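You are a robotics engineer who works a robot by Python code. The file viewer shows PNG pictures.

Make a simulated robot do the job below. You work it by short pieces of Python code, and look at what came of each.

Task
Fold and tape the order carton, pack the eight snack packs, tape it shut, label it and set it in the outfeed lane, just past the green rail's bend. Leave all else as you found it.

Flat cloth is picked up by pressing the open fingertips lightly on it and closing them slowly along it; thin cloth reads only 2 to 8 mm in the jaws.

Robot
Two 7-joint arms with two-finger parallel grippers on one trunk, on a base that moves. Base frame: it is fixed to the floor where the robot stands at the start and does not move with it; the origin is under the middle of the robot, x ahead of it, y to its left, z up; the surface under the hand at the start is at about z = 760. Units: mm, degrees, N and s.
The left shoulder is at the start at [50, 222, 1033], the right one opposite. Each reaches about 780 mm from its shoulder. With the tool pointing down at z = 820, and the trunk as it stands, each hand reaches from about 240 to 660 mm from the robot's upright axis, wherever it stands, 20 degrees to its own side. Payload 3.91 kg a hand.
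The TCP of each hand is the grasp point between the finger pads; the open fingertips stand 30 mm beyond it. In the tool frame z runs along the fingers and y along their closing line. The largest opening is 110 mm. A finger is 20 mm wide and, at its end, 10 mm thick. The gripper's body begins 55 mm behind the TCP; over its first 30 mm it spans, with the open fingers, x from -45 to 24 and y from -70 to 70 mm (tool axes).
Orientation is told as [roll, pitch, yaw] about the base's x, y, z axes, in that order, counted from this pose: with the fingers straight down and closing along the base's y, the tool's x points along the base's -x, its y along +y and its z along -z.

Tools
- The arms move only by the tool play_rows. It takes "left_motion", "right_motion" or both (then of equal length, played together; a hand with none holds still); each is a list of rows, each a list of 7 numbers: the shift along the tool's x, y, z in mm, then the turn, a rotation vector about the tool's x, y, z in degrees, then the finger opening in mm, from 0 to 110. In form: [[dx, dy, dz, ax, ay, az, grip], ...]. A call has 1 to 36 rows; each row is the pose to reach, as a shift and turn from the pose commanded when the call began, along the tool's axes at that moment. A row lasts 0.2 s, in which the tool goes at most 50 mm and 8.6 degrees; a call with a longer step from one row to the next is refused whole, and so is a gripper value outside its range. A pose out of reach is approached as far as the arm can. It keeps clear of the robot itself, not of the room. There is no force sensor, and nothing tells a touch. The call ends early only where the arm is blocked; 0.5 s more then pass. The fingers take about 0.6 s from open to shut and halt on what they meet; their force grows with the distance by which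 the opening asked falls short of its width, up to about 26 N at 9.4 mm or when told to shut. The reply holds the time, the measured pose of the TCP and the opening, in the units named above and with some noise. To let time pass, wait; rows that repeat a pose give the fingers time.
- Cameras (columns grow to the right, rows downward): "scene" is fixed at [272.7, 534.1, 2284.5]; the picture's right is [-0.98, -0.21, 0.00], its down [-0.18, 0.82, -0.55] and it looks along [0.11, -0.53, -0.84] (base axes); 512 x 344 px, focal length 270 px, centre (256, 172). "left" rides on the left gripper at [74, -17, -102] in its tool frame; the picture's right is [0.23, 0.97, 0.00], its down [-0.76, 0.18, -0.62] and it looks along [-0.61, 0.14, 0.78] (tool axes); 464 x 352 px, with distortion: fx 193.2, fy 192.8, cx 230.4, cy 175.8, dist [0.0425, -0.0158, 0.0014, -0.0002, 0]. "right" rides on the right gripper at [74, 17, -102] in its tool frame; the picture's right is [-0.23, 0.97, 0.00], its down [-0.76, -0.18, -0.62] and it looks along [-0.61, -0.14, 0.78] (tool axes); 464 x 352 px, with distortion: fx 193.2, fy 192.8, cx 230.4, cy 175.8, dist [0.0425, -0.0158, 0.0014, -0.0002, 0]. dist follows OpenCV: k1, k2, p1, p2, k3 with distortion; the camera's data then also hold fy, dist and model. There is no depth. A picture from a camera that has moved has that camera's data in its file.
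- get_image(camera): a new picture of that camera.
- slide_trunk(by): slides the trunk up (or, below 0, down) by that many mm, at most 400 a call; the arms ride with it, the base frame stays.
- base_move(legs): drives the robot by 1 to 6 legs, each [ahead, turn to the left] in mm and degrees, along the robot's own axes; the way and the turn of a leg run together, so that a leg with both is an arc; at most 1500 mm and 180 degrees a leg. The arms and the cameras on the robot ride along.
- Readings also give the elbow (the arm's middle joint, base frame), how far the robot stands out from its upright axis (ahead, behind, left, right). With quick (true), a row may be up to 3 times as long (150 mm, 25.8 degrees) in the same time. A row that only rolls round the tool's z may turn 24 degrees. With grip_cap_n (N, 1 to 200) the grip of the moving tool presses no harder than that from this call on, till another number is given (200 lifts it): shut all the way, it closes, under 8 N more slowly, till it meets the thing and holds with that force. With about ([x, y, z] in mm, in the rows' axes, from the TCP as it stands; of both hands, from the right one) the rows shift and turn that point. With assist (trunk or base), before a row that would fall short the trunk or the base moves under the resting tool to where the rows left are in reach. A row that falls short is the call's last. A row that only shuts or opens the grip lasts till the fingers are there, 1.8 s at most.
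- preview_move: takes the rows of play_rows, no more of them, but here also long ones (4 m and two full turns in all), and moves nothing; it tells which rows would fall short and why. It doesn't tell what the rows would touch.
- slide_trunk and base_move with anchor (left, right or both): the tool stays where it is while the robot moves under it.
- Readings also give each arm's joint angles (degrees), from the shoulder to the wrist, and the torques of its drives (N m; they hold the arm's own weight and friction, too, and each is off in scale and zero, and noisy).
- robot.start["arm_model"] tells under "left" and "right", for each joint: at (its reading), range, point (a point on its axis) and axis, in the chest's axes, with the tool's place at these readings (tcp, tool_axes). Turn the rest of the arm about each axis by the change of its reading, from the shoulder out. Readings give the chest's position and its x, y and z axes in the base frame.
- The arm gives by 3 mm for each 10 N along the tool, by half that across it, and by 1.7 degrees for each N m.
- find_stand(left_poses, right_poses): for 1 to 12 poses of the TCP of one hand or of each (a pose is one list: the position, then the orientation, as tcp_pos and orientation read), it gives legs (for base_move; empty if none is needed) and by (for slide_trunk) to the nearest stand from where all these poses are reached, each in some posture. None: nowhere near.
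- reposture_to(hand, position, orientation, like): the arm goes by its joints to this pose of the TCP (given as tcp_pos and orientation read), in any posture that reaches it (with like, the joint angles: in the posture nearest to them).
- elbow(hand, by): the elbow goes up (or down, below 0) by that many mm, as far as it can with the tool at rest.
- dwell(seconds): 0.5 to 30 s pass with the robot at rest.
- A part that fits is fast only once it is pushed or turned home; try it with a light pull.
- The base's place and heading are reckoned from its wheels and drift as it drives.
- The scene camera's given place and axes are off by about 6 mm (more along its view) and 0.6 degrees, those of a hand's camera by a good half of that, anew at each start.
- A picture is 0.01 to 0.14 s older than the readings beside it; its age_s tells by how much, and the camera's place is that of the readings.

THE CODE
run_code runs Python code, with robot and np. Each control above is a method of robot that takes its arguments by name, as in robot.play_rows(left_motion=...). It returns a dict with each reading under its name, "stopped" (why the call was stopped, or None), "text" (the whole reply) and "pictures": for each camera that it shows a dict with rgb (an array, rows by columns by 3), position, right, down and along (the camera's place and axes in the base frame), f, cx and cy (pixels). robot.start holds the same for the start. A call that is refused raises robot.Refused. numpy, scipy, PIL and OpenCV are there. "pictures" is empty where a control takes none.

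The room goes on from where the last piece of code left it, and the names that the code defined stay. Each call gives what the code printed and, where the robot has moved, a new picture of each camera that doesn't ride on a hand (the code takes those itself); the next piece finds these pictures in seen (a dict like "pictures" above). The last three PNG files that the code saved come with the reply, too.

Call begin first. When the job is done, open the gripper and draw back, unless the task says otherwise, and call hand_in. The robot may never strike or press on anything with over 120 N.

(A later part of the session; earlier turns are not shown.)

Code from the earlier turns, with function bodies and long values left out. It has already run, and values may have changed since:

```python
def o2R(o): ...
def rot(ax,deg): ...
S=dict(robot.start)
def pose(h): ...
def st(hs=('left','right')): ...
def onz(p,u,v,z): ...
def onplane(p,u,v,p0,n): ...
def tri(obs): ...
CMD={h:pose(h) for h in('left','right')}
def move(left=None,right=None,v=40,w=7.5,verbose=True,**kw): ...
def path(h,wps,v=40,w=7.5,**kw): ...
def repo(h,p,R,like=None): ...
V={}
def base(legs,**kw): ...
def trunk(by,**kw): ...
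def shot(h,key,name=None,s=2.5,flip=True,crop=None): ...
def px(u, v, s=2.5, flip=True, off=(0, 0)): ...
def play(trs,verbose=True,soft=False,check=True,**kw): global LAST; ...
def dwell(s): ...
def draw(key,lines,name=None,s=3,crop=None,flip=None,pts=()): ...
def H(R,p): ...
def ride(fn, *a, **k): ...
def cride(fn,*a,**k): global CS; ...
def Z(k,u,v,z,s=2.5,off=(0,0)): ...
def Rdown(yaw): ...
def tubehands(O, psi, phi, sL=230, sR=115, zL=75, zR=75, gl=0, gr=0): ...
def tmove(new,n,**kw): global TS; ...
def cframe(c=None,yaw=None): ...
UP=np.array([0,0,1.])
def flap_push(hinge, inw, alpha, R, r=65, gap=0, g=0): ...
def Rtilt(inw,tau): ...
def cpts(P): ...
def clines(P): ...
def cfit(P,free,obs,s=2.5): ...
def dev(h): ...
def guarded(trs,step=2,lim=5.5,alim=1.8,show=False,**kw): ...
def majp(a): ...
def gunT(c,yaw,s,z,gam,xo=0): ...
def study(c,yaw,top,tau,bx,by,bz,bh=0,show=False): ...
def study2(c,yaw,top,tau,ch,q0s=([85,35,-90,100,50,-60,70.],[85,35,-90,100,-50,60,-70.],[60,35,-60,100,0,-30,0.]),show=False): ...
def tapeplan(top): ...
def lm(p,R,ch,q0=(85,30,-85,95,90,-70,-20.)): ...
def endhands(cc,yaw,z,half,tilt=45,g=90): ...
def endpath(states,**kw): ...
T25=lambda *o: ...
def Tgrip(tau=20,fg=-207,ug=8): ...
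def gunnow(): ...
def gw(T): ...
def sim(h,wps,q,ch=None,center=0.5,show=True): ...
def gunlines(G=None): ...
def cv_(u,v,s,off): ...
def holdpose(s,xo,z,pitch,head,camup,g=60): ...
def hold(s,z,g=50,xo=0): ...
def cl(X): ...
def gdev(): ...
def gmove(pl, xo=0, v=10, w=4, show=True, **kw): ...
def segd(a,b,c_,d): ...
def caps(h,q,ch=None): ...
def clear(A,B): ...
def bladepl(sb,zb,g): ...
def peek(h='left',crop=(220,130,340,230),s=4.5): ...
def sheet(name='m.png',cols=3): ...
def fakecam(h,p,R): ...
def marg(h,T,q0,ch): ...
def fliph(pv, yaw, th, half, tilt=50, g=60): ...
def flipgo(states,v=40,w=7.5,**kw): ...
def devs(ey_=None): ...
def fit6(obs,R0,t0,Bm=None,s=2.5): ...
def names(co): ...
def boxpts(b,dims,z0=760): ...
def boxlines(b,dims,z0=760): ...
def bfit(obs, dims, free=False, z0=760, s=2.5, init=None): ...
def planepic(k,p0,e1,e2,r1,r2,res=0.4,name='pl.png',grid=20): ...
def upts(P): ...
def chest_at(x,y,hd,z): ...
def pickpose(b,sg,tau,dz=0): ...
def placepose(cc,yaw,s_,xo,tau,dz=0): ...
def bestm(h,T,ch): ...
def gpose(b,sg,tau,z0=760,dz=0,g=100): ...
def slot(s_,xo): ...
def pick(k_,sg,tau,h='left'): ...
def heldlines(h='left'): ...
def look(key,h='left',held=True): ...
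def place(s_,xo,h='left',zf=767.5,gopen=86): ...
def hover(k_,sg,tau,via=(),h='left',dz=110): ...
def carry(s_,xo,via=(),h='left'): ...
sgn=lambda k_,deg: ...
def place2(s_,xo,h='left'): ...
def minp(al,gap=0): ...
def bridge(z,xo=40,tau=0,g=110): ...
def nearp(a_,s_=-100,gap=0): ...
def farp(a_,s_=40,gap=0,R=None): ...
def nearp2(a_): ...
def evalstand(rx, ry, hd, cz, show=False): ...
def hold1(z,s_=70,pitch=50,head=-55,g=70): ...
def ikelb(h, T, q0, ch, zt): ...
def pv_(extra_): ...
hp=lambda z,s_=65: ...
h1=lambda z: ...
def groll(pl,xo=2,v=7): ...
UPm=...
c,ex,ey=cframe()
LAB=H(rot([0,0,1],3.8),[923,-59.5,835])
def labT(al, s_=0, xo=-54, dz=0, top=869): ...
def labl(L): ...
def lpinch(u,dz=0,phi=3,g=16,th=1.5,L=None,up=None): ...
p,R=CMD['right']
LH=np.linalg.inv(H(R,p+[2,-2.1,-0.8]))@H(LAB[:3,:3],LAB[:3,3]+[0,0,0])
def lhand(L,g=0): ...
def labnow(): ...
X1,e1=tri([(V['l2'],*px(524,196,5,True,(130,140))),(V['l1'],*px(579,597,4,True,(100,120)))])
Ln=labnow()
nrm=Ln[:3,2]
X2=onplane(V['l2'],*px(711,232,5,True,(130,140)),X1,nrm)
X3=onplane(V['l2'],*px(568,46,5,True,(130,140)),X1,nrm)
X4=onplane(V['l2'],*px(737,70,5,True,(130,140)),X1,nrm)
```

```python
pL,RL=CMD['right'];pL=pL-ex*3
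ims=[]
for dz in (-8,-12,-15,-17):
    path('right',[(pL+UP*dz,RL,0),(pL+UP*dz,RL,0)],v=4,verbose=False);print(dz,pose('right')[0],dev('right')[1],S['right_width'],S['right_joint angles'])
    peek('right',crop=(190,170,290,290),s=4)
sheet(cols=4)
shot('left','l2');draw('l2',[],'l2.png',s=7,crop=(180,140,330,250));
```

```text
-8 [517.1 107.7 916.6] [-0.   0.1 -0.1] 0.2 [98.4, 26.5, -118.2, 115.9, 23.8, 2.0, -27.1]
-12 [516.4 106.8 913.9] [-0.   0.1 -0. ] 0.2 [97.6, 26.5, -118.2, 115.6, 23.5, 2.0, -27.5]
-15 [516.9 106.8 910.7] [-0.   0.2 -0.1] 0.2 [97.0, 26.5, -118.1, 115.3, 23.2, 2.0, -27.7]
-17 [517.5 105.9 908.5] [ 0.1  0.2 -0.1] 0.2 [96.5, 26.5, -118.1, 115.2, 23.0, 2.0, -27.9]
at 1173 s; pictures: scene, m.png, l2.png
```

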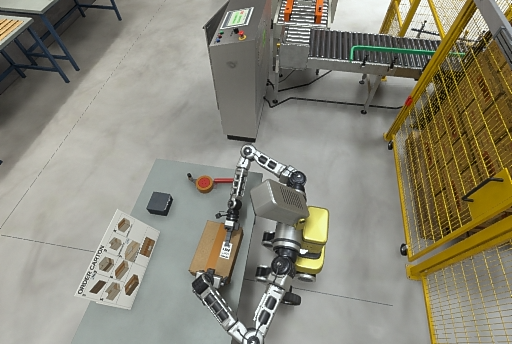

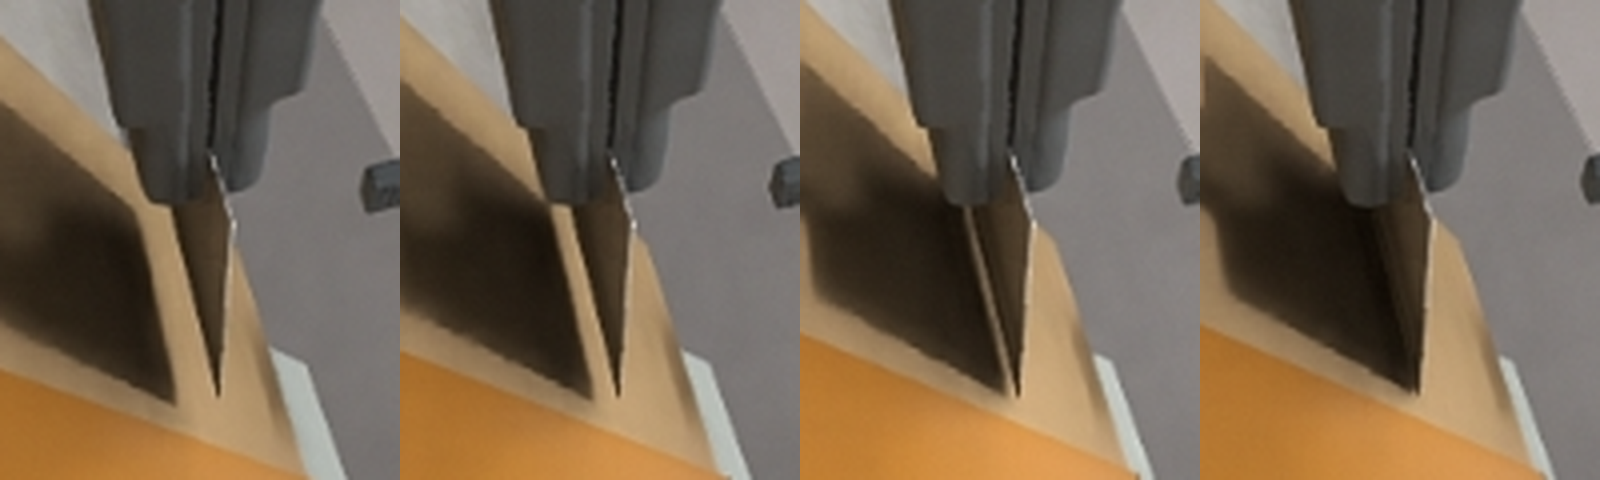

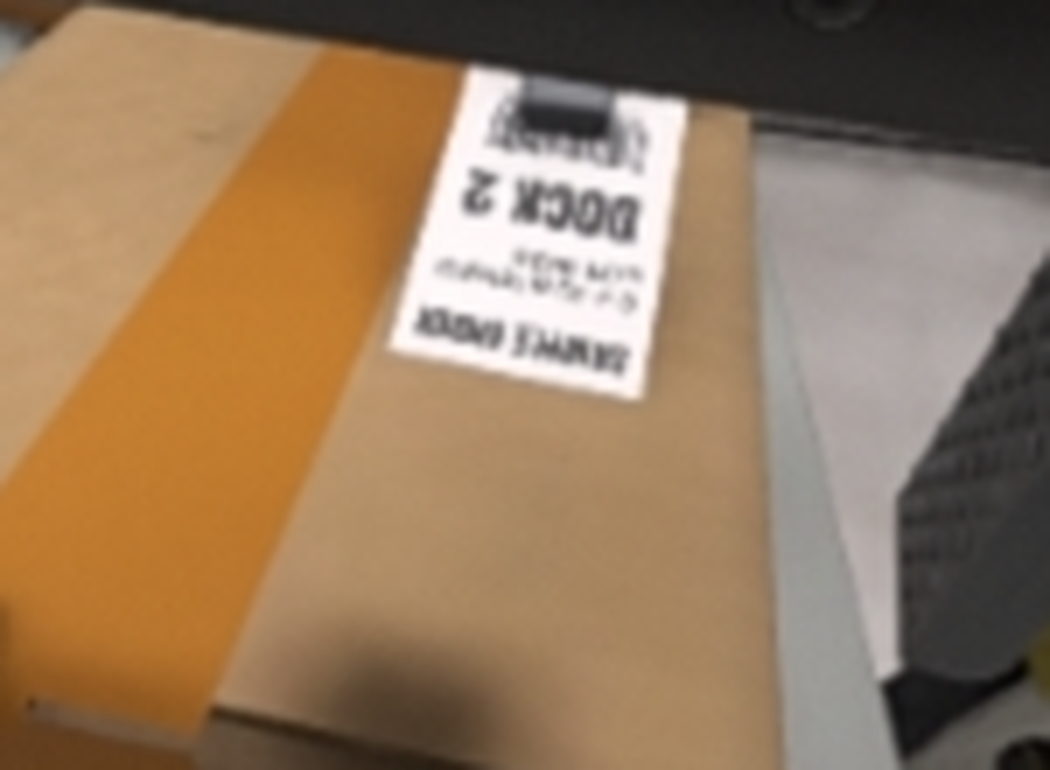

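```python
RP=Rtilt(-ey,24);tipP=c+ey*26.5+ex*-54.5+UP*875.2
def pin(gap): return (tipP-RP[:,2]*(30+gap),RP,0)
path('left',[pin(45),pin(12)],v=25);print(dev('left'))
for gp in (6,3,1,-0.5):
    path('left',[pin(gp),pin(gp)],v=4,verbose=False);print(gp,dev('left')[0]@RP[:,2],dev('left')[1])
    peek('right',crop=(215,200,285,290),s=5.5)
sheet(cols=4)
```

```text
left at [517.8 198.4 913.2] o [  0.1 -23.8 -91.7] w 0.0 err [ 0.3  2.5 -0.4] 0.2deg q [ 64  65 -61 125  98 -81 -36]
(array([ 0.3,  2.5, -0.4]), array([ 0.2, -0.1,  0. ]))
6 -0.22956404675977668 [ 0.2 -0.1  0. ]
3 -1.0671761582270913 [ 0.2 -0.   0. ]
1 -0.8006208651580162 [ 0.2 -0.   0. ]
-0.5 -0.972159464592652 [ 0.2 -0.   0. ]
at 1177 s; pictures: scene, m.png
```

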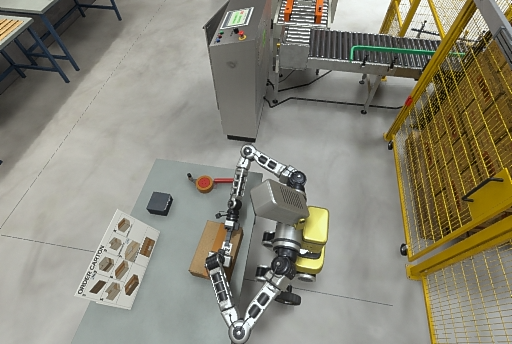

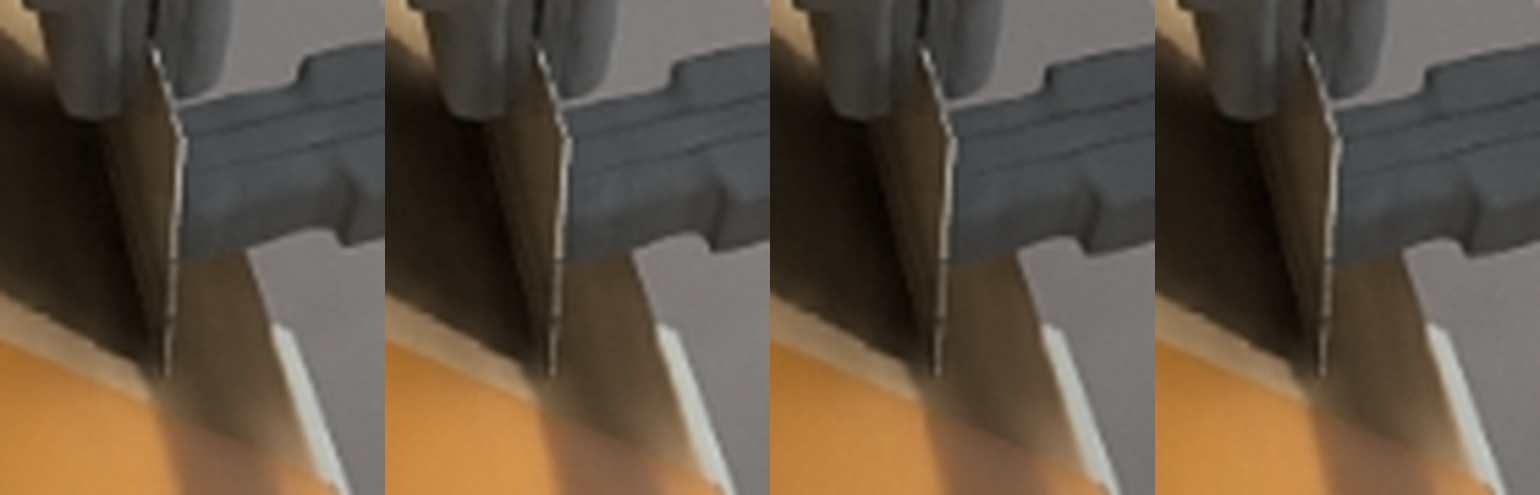

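```python
peek('right',crop=(215,200,285,290),s=5.5)
for gp in (-2,-3):
    path('left',[pin(gp),pin(gp)],v=4,verbose=False);print(gp,dev('left')[0]@RP[:,2],dev('left')[1],dev('right'))
    peek('right',crop=(215,200,285,290),s=5.5)
sheet(cols=3)
shot('left','l2');draw('l2',[],'l2.png',s=6,crop=(160,140,330,280));
```

```text
-2 -2.2487946950141002 [ 0.3 -0.1  0. ] (array([ 1.3, -2.8, -0.2]), array([ 0.1,  0.2, -0.1]))
-3 -3.1155750041681762 [ 0.1 -0.2  0.3] (array([ 1.3, -2.9, -0.3]), array([ 0.1,  0.2, -0.1]))
at 1178 s; pictures: scene, m.png, l2.png
```

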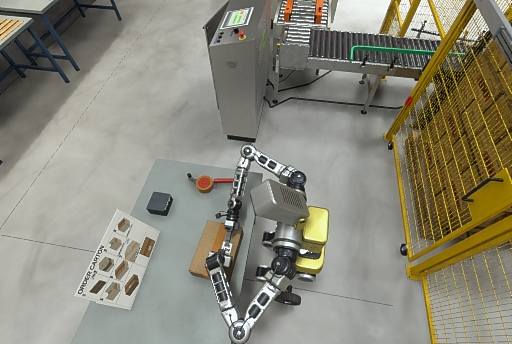

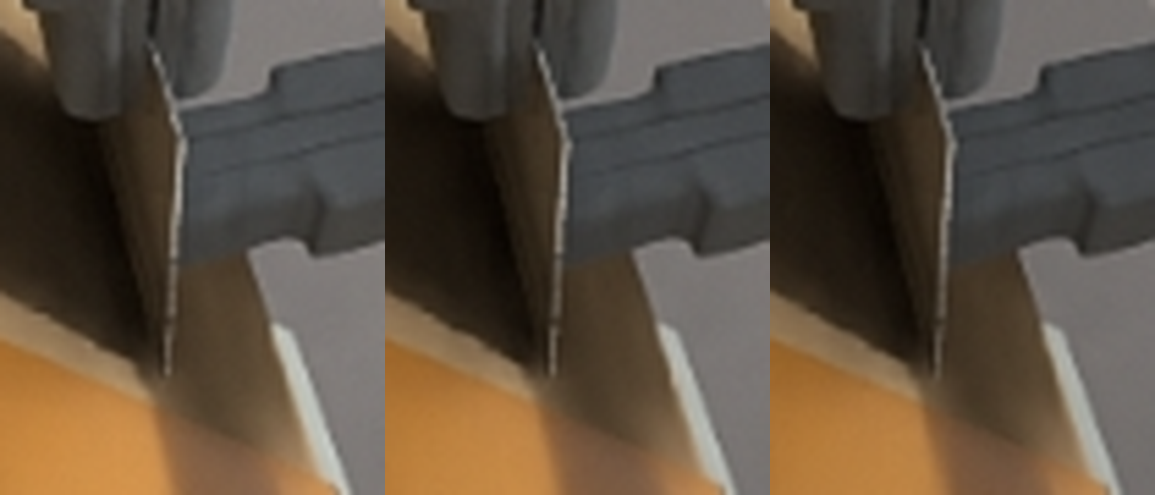

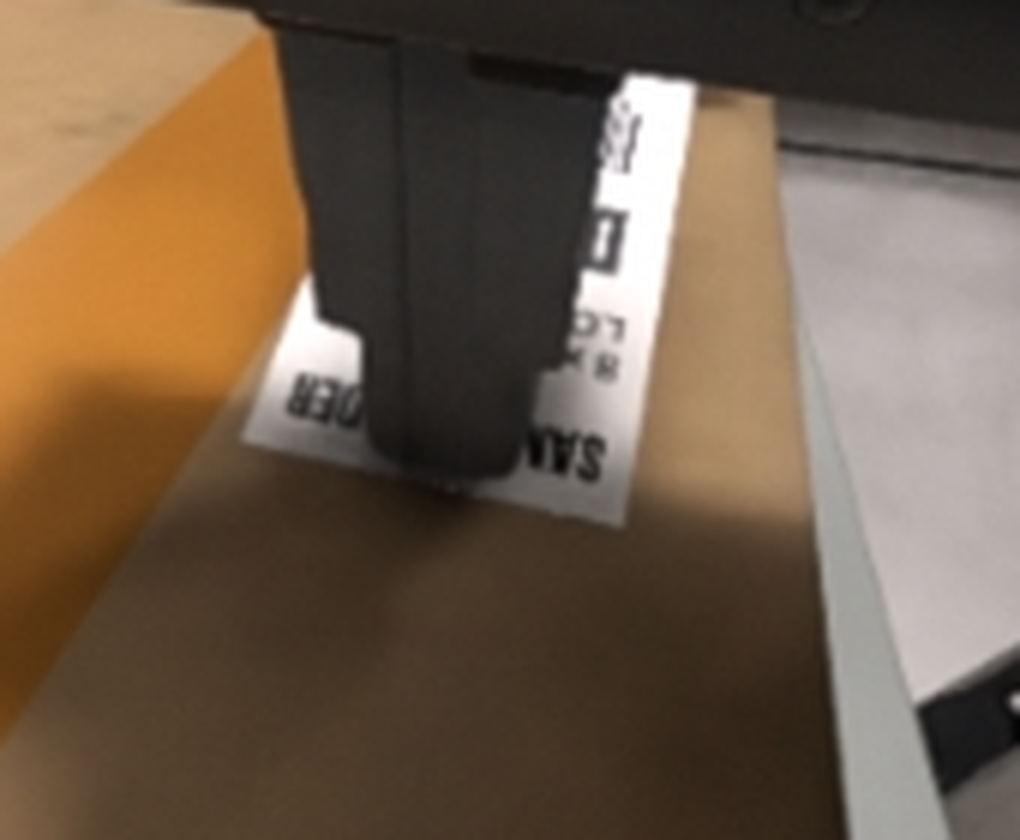

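```python
pL,RL=CMD['right'];nup=-RL[:,1];fw=RL[:,2];print(nup)
play({'right':[(pL+nup*1.2,RL,4),(pL+nup*2.5,RL,7),(pL+nup*2.5,RL,7),(pL+nup*2.5,RL,7)]},False)
peek('right',crop=(200,180,300,300),s=4)
for d_ in (8,14,24):
    path('right',[(pL+nup*2.5-fw*d_,RL,7)],v=3,verbose=False);peek('right',crop=(200,180,300,300),s=4)
sheet(cols=4)
shot('left','l2');draw('l2',[],'l2.png',s=6,crop=(160,140,330,280));
```

```text
[0.  0.4 0.9]
at 1182 s; pictures: scene, m.png, l2.png
```

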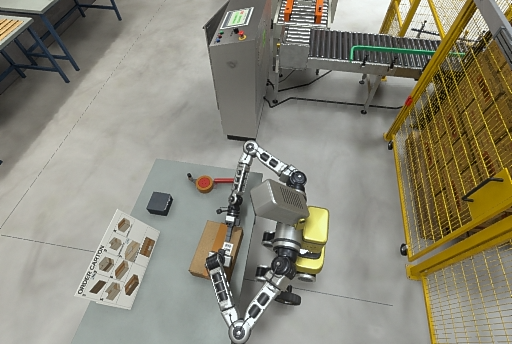

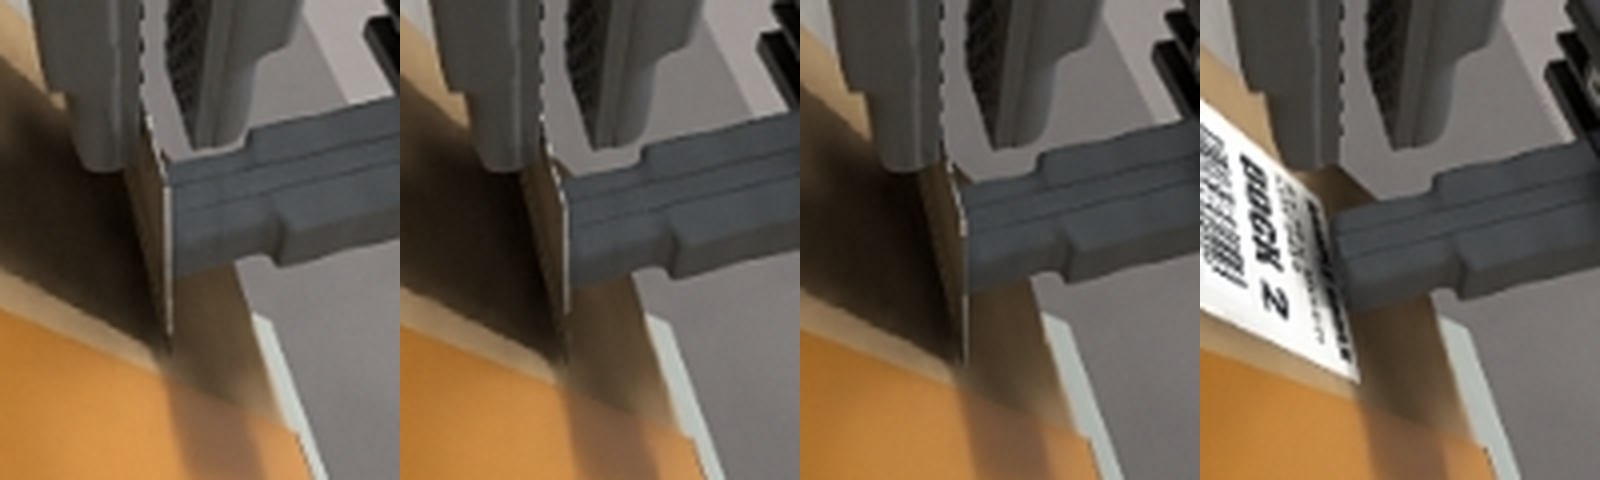

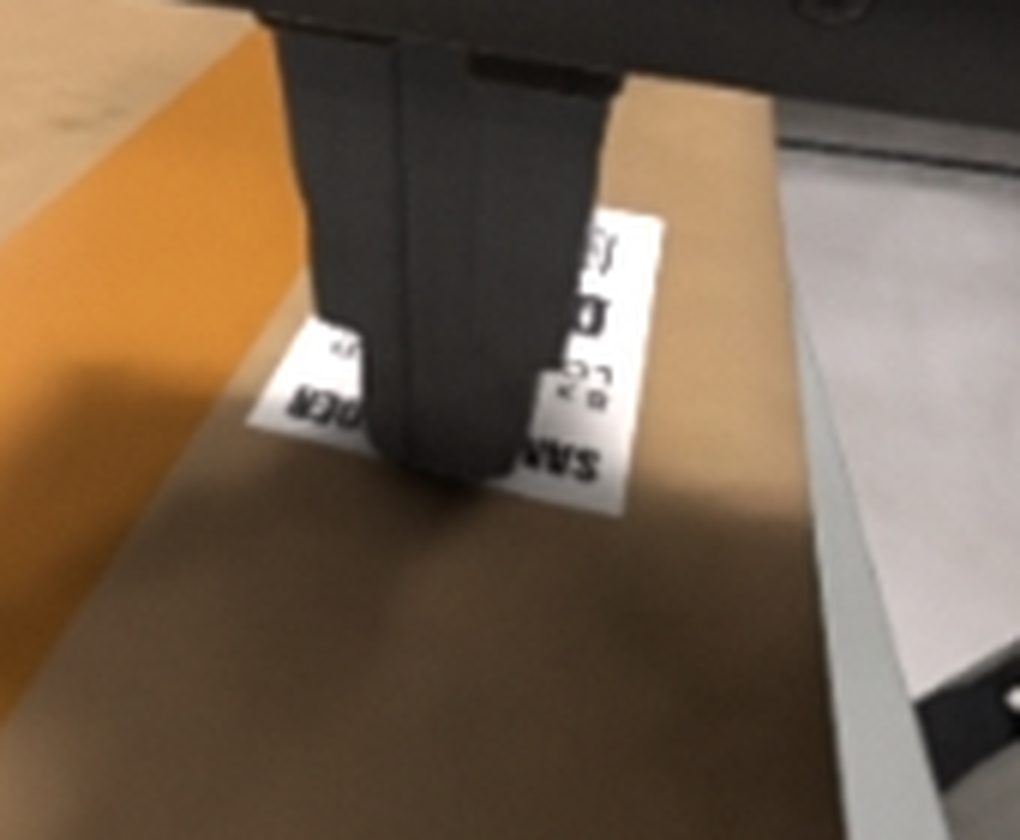

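```python
move(right=[(pL+nup*25-fw*70,RL,30),(c-ey*190+ex*-50+UP*985,Rtilt(ey,40),100)],left=[pin(25)],v=25,w=6)
RP2=Rtilt(-ey,3)
def prs(s_,xo,z): return (c+ey*s_+ex*xo+UP*z-RP2[:,2]*30,RP2,0)
for s_,xo in ((-3,-54),(-29,-41),(-29,-67),(-3,-54),(21,-67),(21,-41)):
    path('left',[prs(s_,xo,882),prs(s_,xo,873)],v=15,verbose=False)
    path('left',[prs(s_,xo,865.5)],v=3,verbose=False);dwell(0.8);print(s_,xo,dev('left')[0].round(1),dev('left')[1].round(1))
    path('left',[prs(s_,xo,882)],v=10,verbose=False)
path('left',[prs(40,-54,910),(c+ey*120+ex*-30+UP*960,Rtilt(-ey,12),110)],v=30)
shot('left','a1');shot('right','a2')
```

```text
left at [517.8 202.6 925.6] o [ -0.1 -23.8 -91.6] w 0.0 err [0.2 1.4 0.2] 0.2deg q [ 67  66 -61 125 101 -82 -37]
right at [515.6 -39.4 984.1] o [  0.  -40.2  87.9] w 99.7 err [ 0.6 -1.7 -0.9] 0.4deg q [ 147   32 -147  127   -9   24  113]
-3 -54 [0.3 2.  4.9] [-0.  -0.3  0. ]
-29 -41 [-2.6  2.6  4.2] [ 0.1 -0.3  0. ]
-29 -67 [-0.5  1.6  5.5] [-0.  -0.1  0.1]
-3 -54 [1.  2.1 5. ] [ 0.1 -0.3  0. ]
21 -67 [-0.   1.3  4.1] [ 0.1 -0.2  0. ]
21 -41 [0.2 1.4 4.6] [-0.  -0.3  0. ]
left at [543.7 275.  959.5] o [  0.2 -12.  -91.8] w 109.7 err [-0.5  3.4 -0.5] 0.2deg q [ 75  67 -60 116 100 -98 -43]
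at 1208 s; pictures: scene, a1.png, a2.png
```

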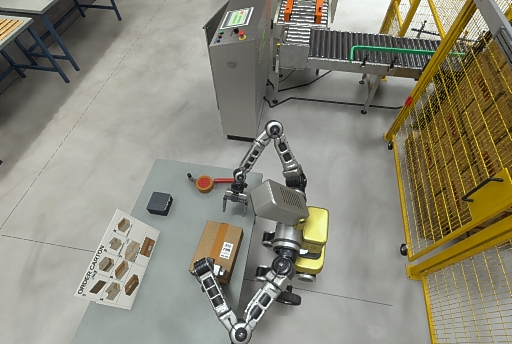

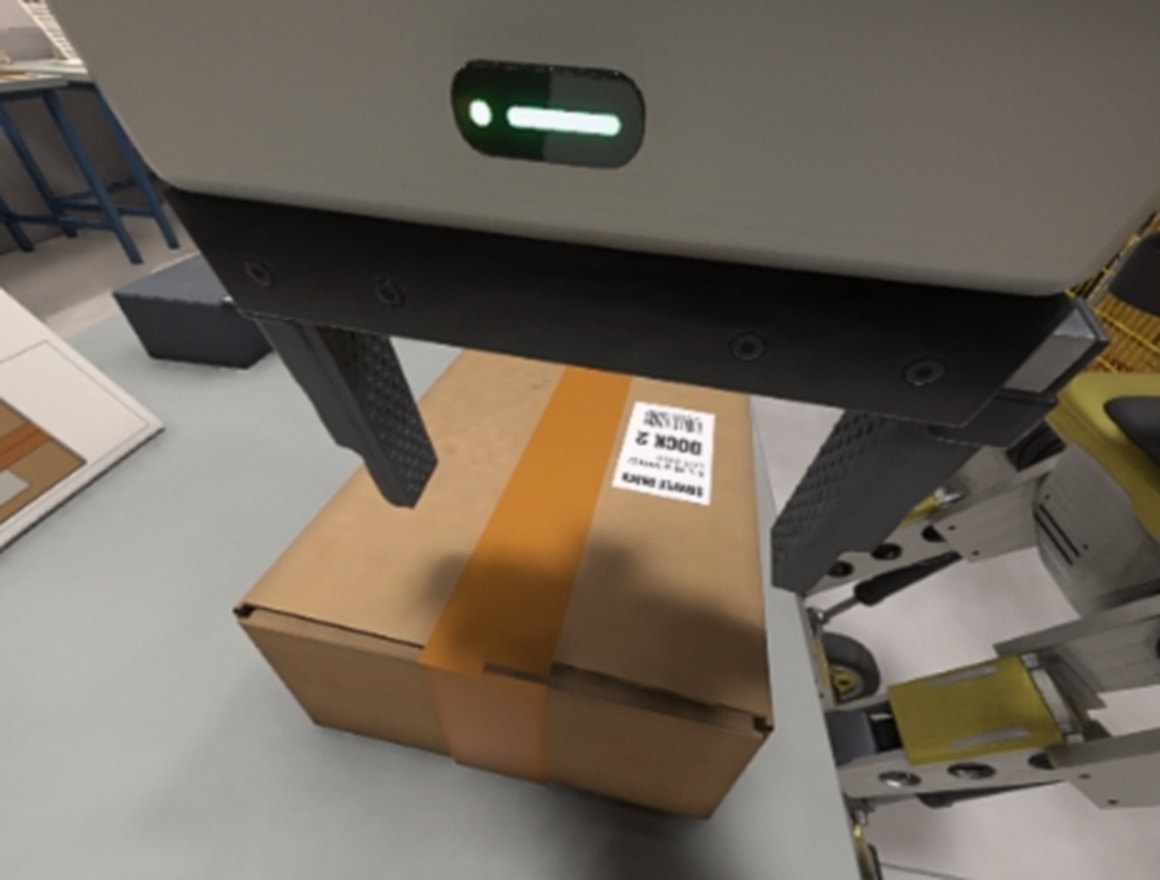

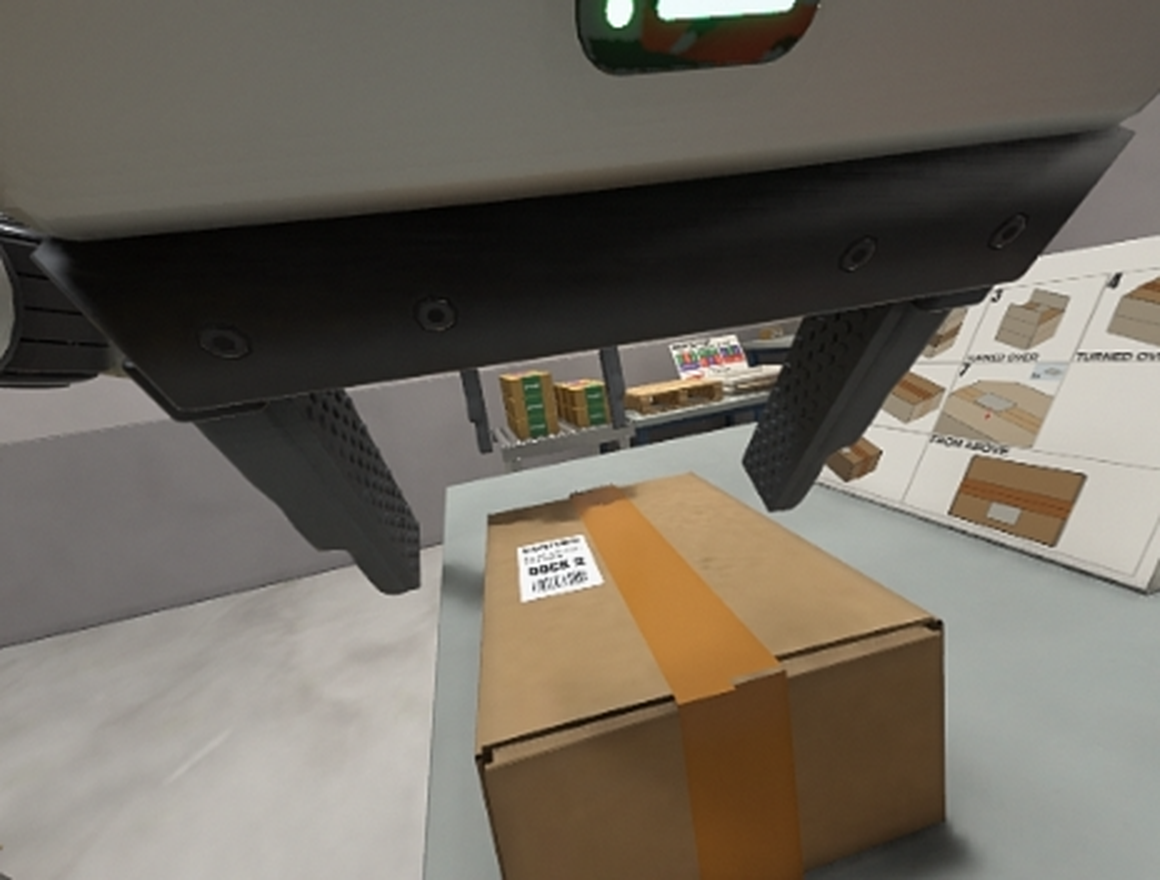

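```python
def labpos(k,pts): return [cl(Z(k,u,v,870)).round(1) for u,v in pts]
print(labpos('a1',((634,401),(715,413),(709,505),(613,487))))
path('right',[((500,-220,1050),o2R([0,-40,70]),100)])
repo('right',(500,-240,1050),o2R([0,-35,40]),like=[75,65,-55,120,90,-85,0])
vw=(CMD['left'][0].copy(),CMD['left'][1].copy(),110)
path('left',[prs(40,-54,910),prs(-20,-54,882),prs(-20,-54,873)],v=25,verbose=False)
path('left',[prs(-20,-54,868)],v=3,verbose=False);print(dev('left'))
path('left',[prs(-5,-54,868)],v=3,verbose=False);print(dev('left'))
path('left',[prs(-5,-54,885)],v=8,verbose=False);path('left',[prs(40,-54,910),vw],v=30,verbose=False)
shot('left','a3');shot('scene','sc2',s=6,crop=(250,0,490,130))
```

```text
[array([-42.5, -28. , 870. ]), array([-43.8, -79.3, 870. ]), array([ 38. , -77.7, 870. ]), array([ 38.3, -28.7, 870. ])]
right at [ 501.4 -222.  1049.1] o [ -0.1 -40.1  70.1] w 99.7 err [ 1.4 -2.  -0.9] 0.1deg q [ 162   89 -138  130  -56   72  154]
right [500.8, -239.6, 1051.5] [-0.2, -35.3, 40.1] w 99.7 q [124.2, 92.2, -94.5, 139.7, 105.1, -75.2, 12.3]
(array([-0.4,  3. ,  2.2]), array([-0. , -0.2,  0. ]))
(array([-0.6, -0.4,  3. ]), array([-0.3, -0.3, -0.1]))
at 1223 s; pictures: scene, a3.png, sc2.png
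```

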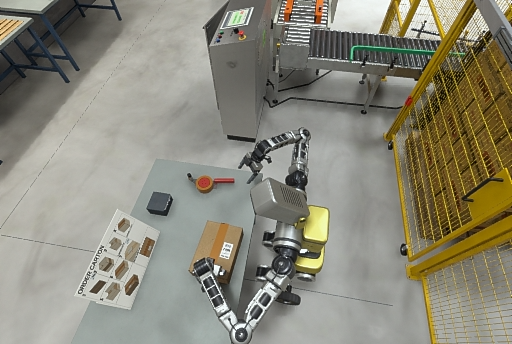

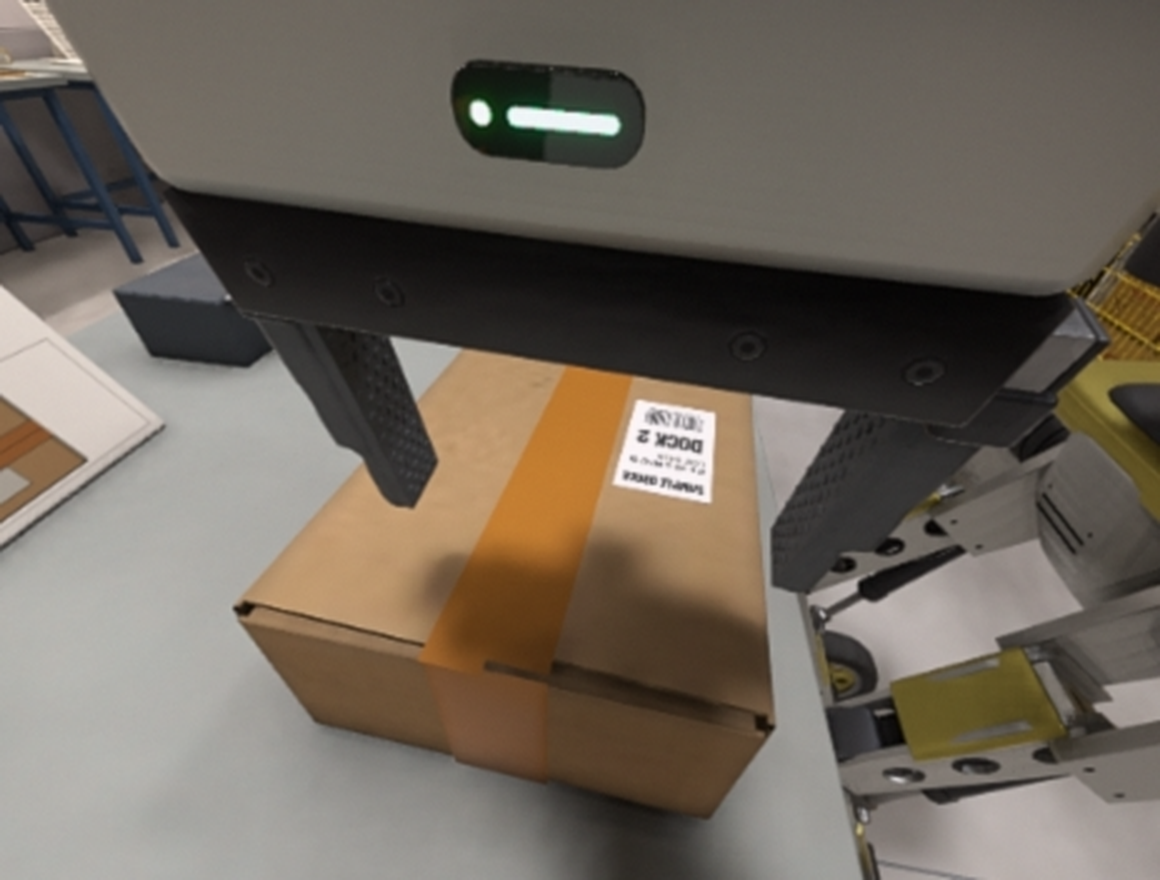

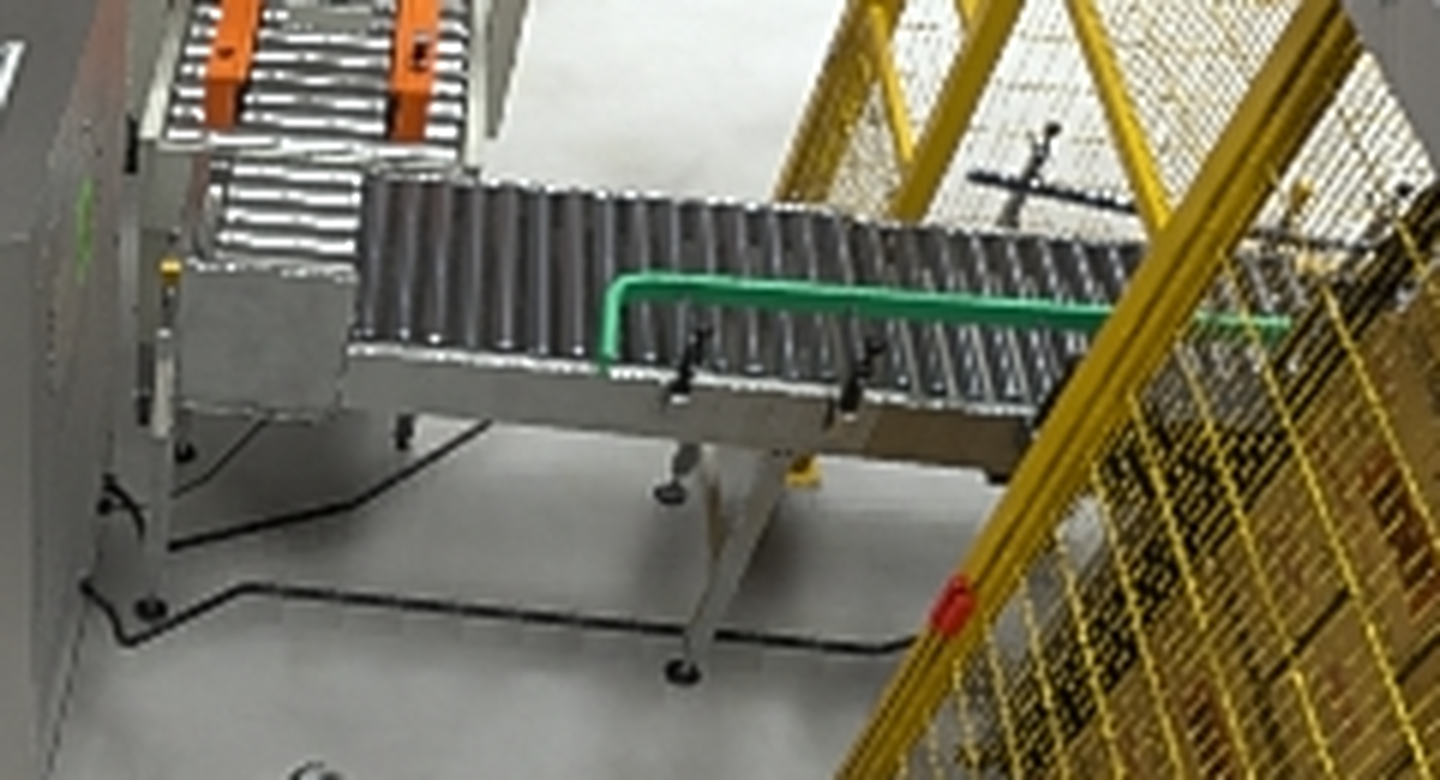

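```python
move(left=[((540,250,1030),o2R([0,-25,-55]),110),((560,200,1060),o2R([0,-35,-15]),110)],right=[((560,-190,1060),o2R([0,-35,15]),110)])
print(S['left_elbow'],S['right_elbow'],S['stands out'])
HOME=list(S['robot x, y, heading'])
base([[-190,0],[0,-90-HOME[2]],[1150,0]]);trunk(80);st()
shot('left','c1');shot('right','c2')
```

```text
left at [ 559.1  203.5 1059.4] o [ -0.4 -35.4 -14.9] w 109.8 err [-0.9  3.5 -0.6] 0.5deg q [ 87  61 -59 134  80 -92  54]
right at [ 559.  -189.7 1058.2] o [  0.1 -34.6  15.1] w 109.7 err [-1.   0.3 -1.8] 0.4deg q [122  68 -96 136  87 -78  56]
[368.7, 485.2, 1101.3] [342.6, -479.2, 1166.2] [435.0, 293.0, 539.0, 550.0]
base [15.9, -1128.3, -88.4] None [18.9, -1126.6, 1100.1]
trunk [17.6, -1126.9, 1181.4] None [-423.0, 60.0]
left [216.4, -1514.5, 1138.4] [-0.3, -35.1, -104.6] w 109.8 q [87.1, 60.9, -58.7, 134.6, 79.9, -91.7, 54.7]
right [-177.0, -1516.9, 1136.9] [0.3, -34.6, -74.6] w 109.7 q [121.3, 68.1, -95.9, 136.1, 86.4, -77.5, 56.4]
at 1238 s; pictures: scene, c1.png, c2.png
```

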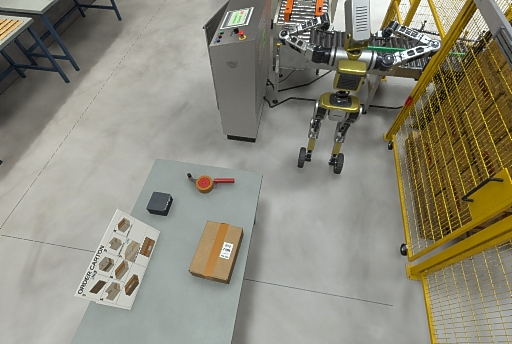

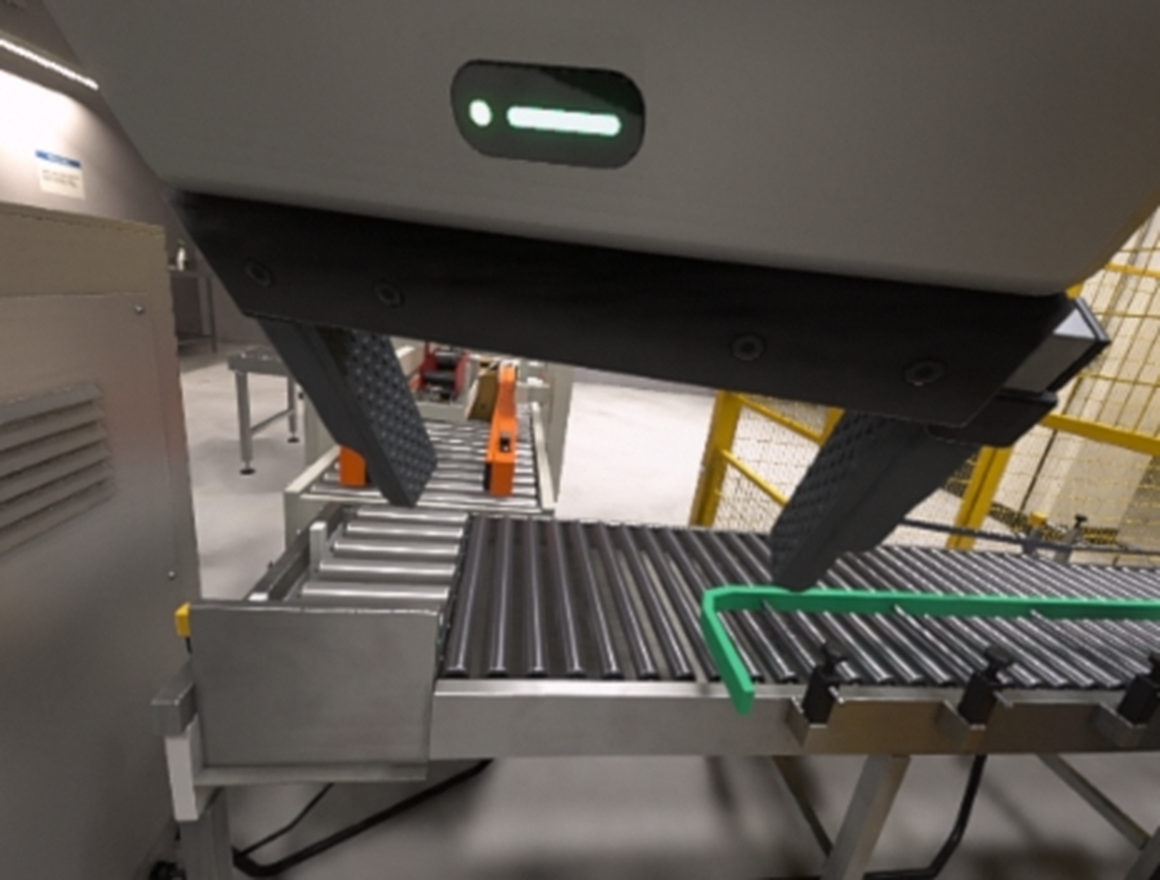

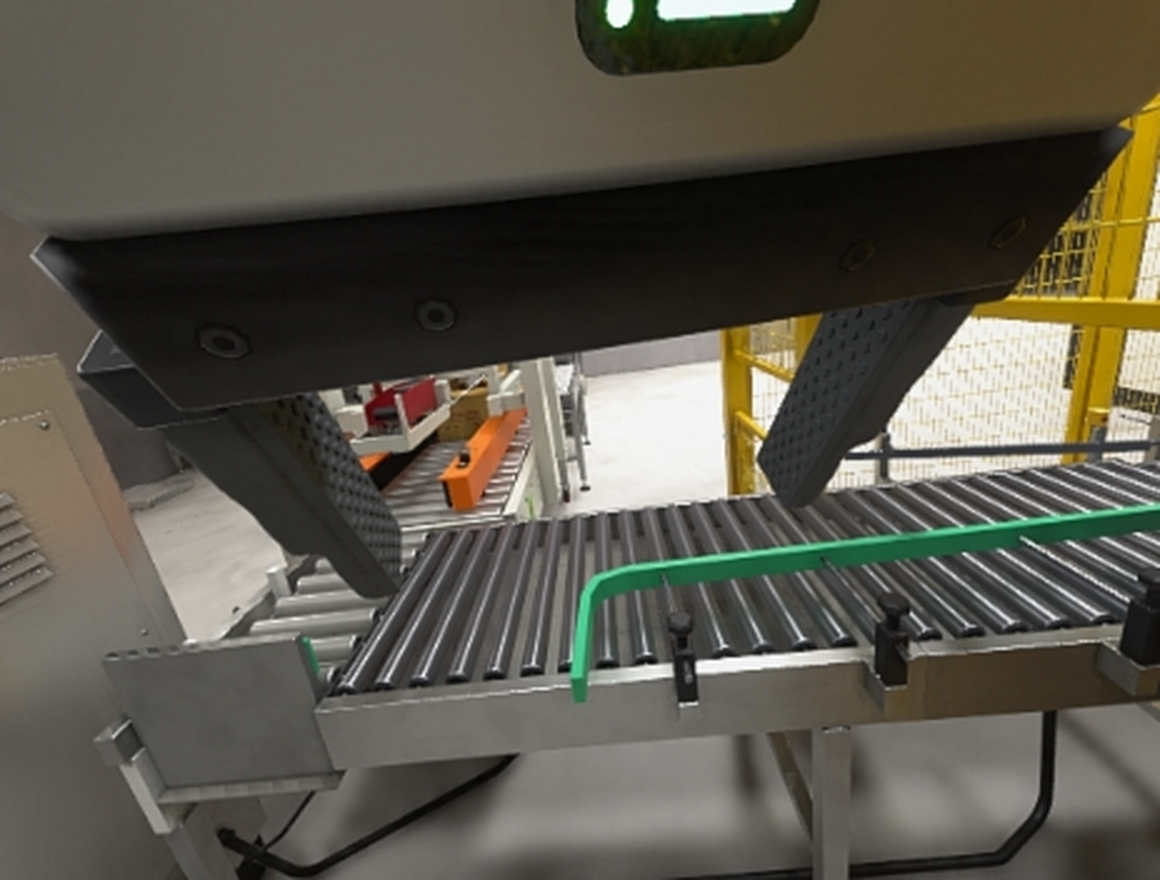

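```python
pts={'railend':((741,692),(579,680)),'bend':((706,597),(592,577)),'frameNL':((436,695),(316,712)),'k1':((834,652),(681,622)),'k2':((997,657),(894,602)),'rollL':((472,517),(430,533))}
for n,(a,b) in pts.items():
    print(n, T25(('c1',)+a,('c2',)+b))
```

```text
[  -75.9 -1896.6   709. ] [1.1, 1.1]
railend [  -75.9 -1896.6   709. ]
[  -83.4 -2082.    729.5] [3.4, 3.4]
bend [  -83.4 -2082.    729.5]
[  322.1 -1927.2   645. ] [0.0, 0.0]
frameNL [  322.1 -1927.2   645. ]
[ -211.3 -1931.5   757.4] [0.6, 0.6]
k1 [ -211.3 -1931.5   757.4]
[ -471.5 -1950.2   757.1] [0.3, 0.3]
k2 [ -471.5 -1950.2   757.1]
[  354.9 -2438.9   653.6] [2.9, 2.9]
rollL [  354.9 -2438.9   653.6]
at 1238 s; pictures: none, as the robot has not moved
```

```python
shot('left','c1',s=2.5); shot('right','c2',s=2.5)
from PIL import Image
r=robot.get_image(camera='scene'); im=r['pictures']['scene']['rgb'] if 'pictures' in r else r['rgb']
Image.fromarray(im).resize((1536,1032),Image.LANCZOS).save('scene.png')
st()
```

```text
left [216.4, -1514.5, 1138.4] [-0.3, -35.1, -104.6] w 109.8 q [87.1, 60.9, -58.7, 134.6, 79.9, -91.7, 54.7]
right [-177.0, -1516.9, 1136.9] [0.3, -34.6, -74.6] w 109.7 q [121.3, 68.1, -95.9, 136.1, 86.4, -77.5, 56.4]
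at 1238 s; pictures: c1.png, c2.png, scene.png
```

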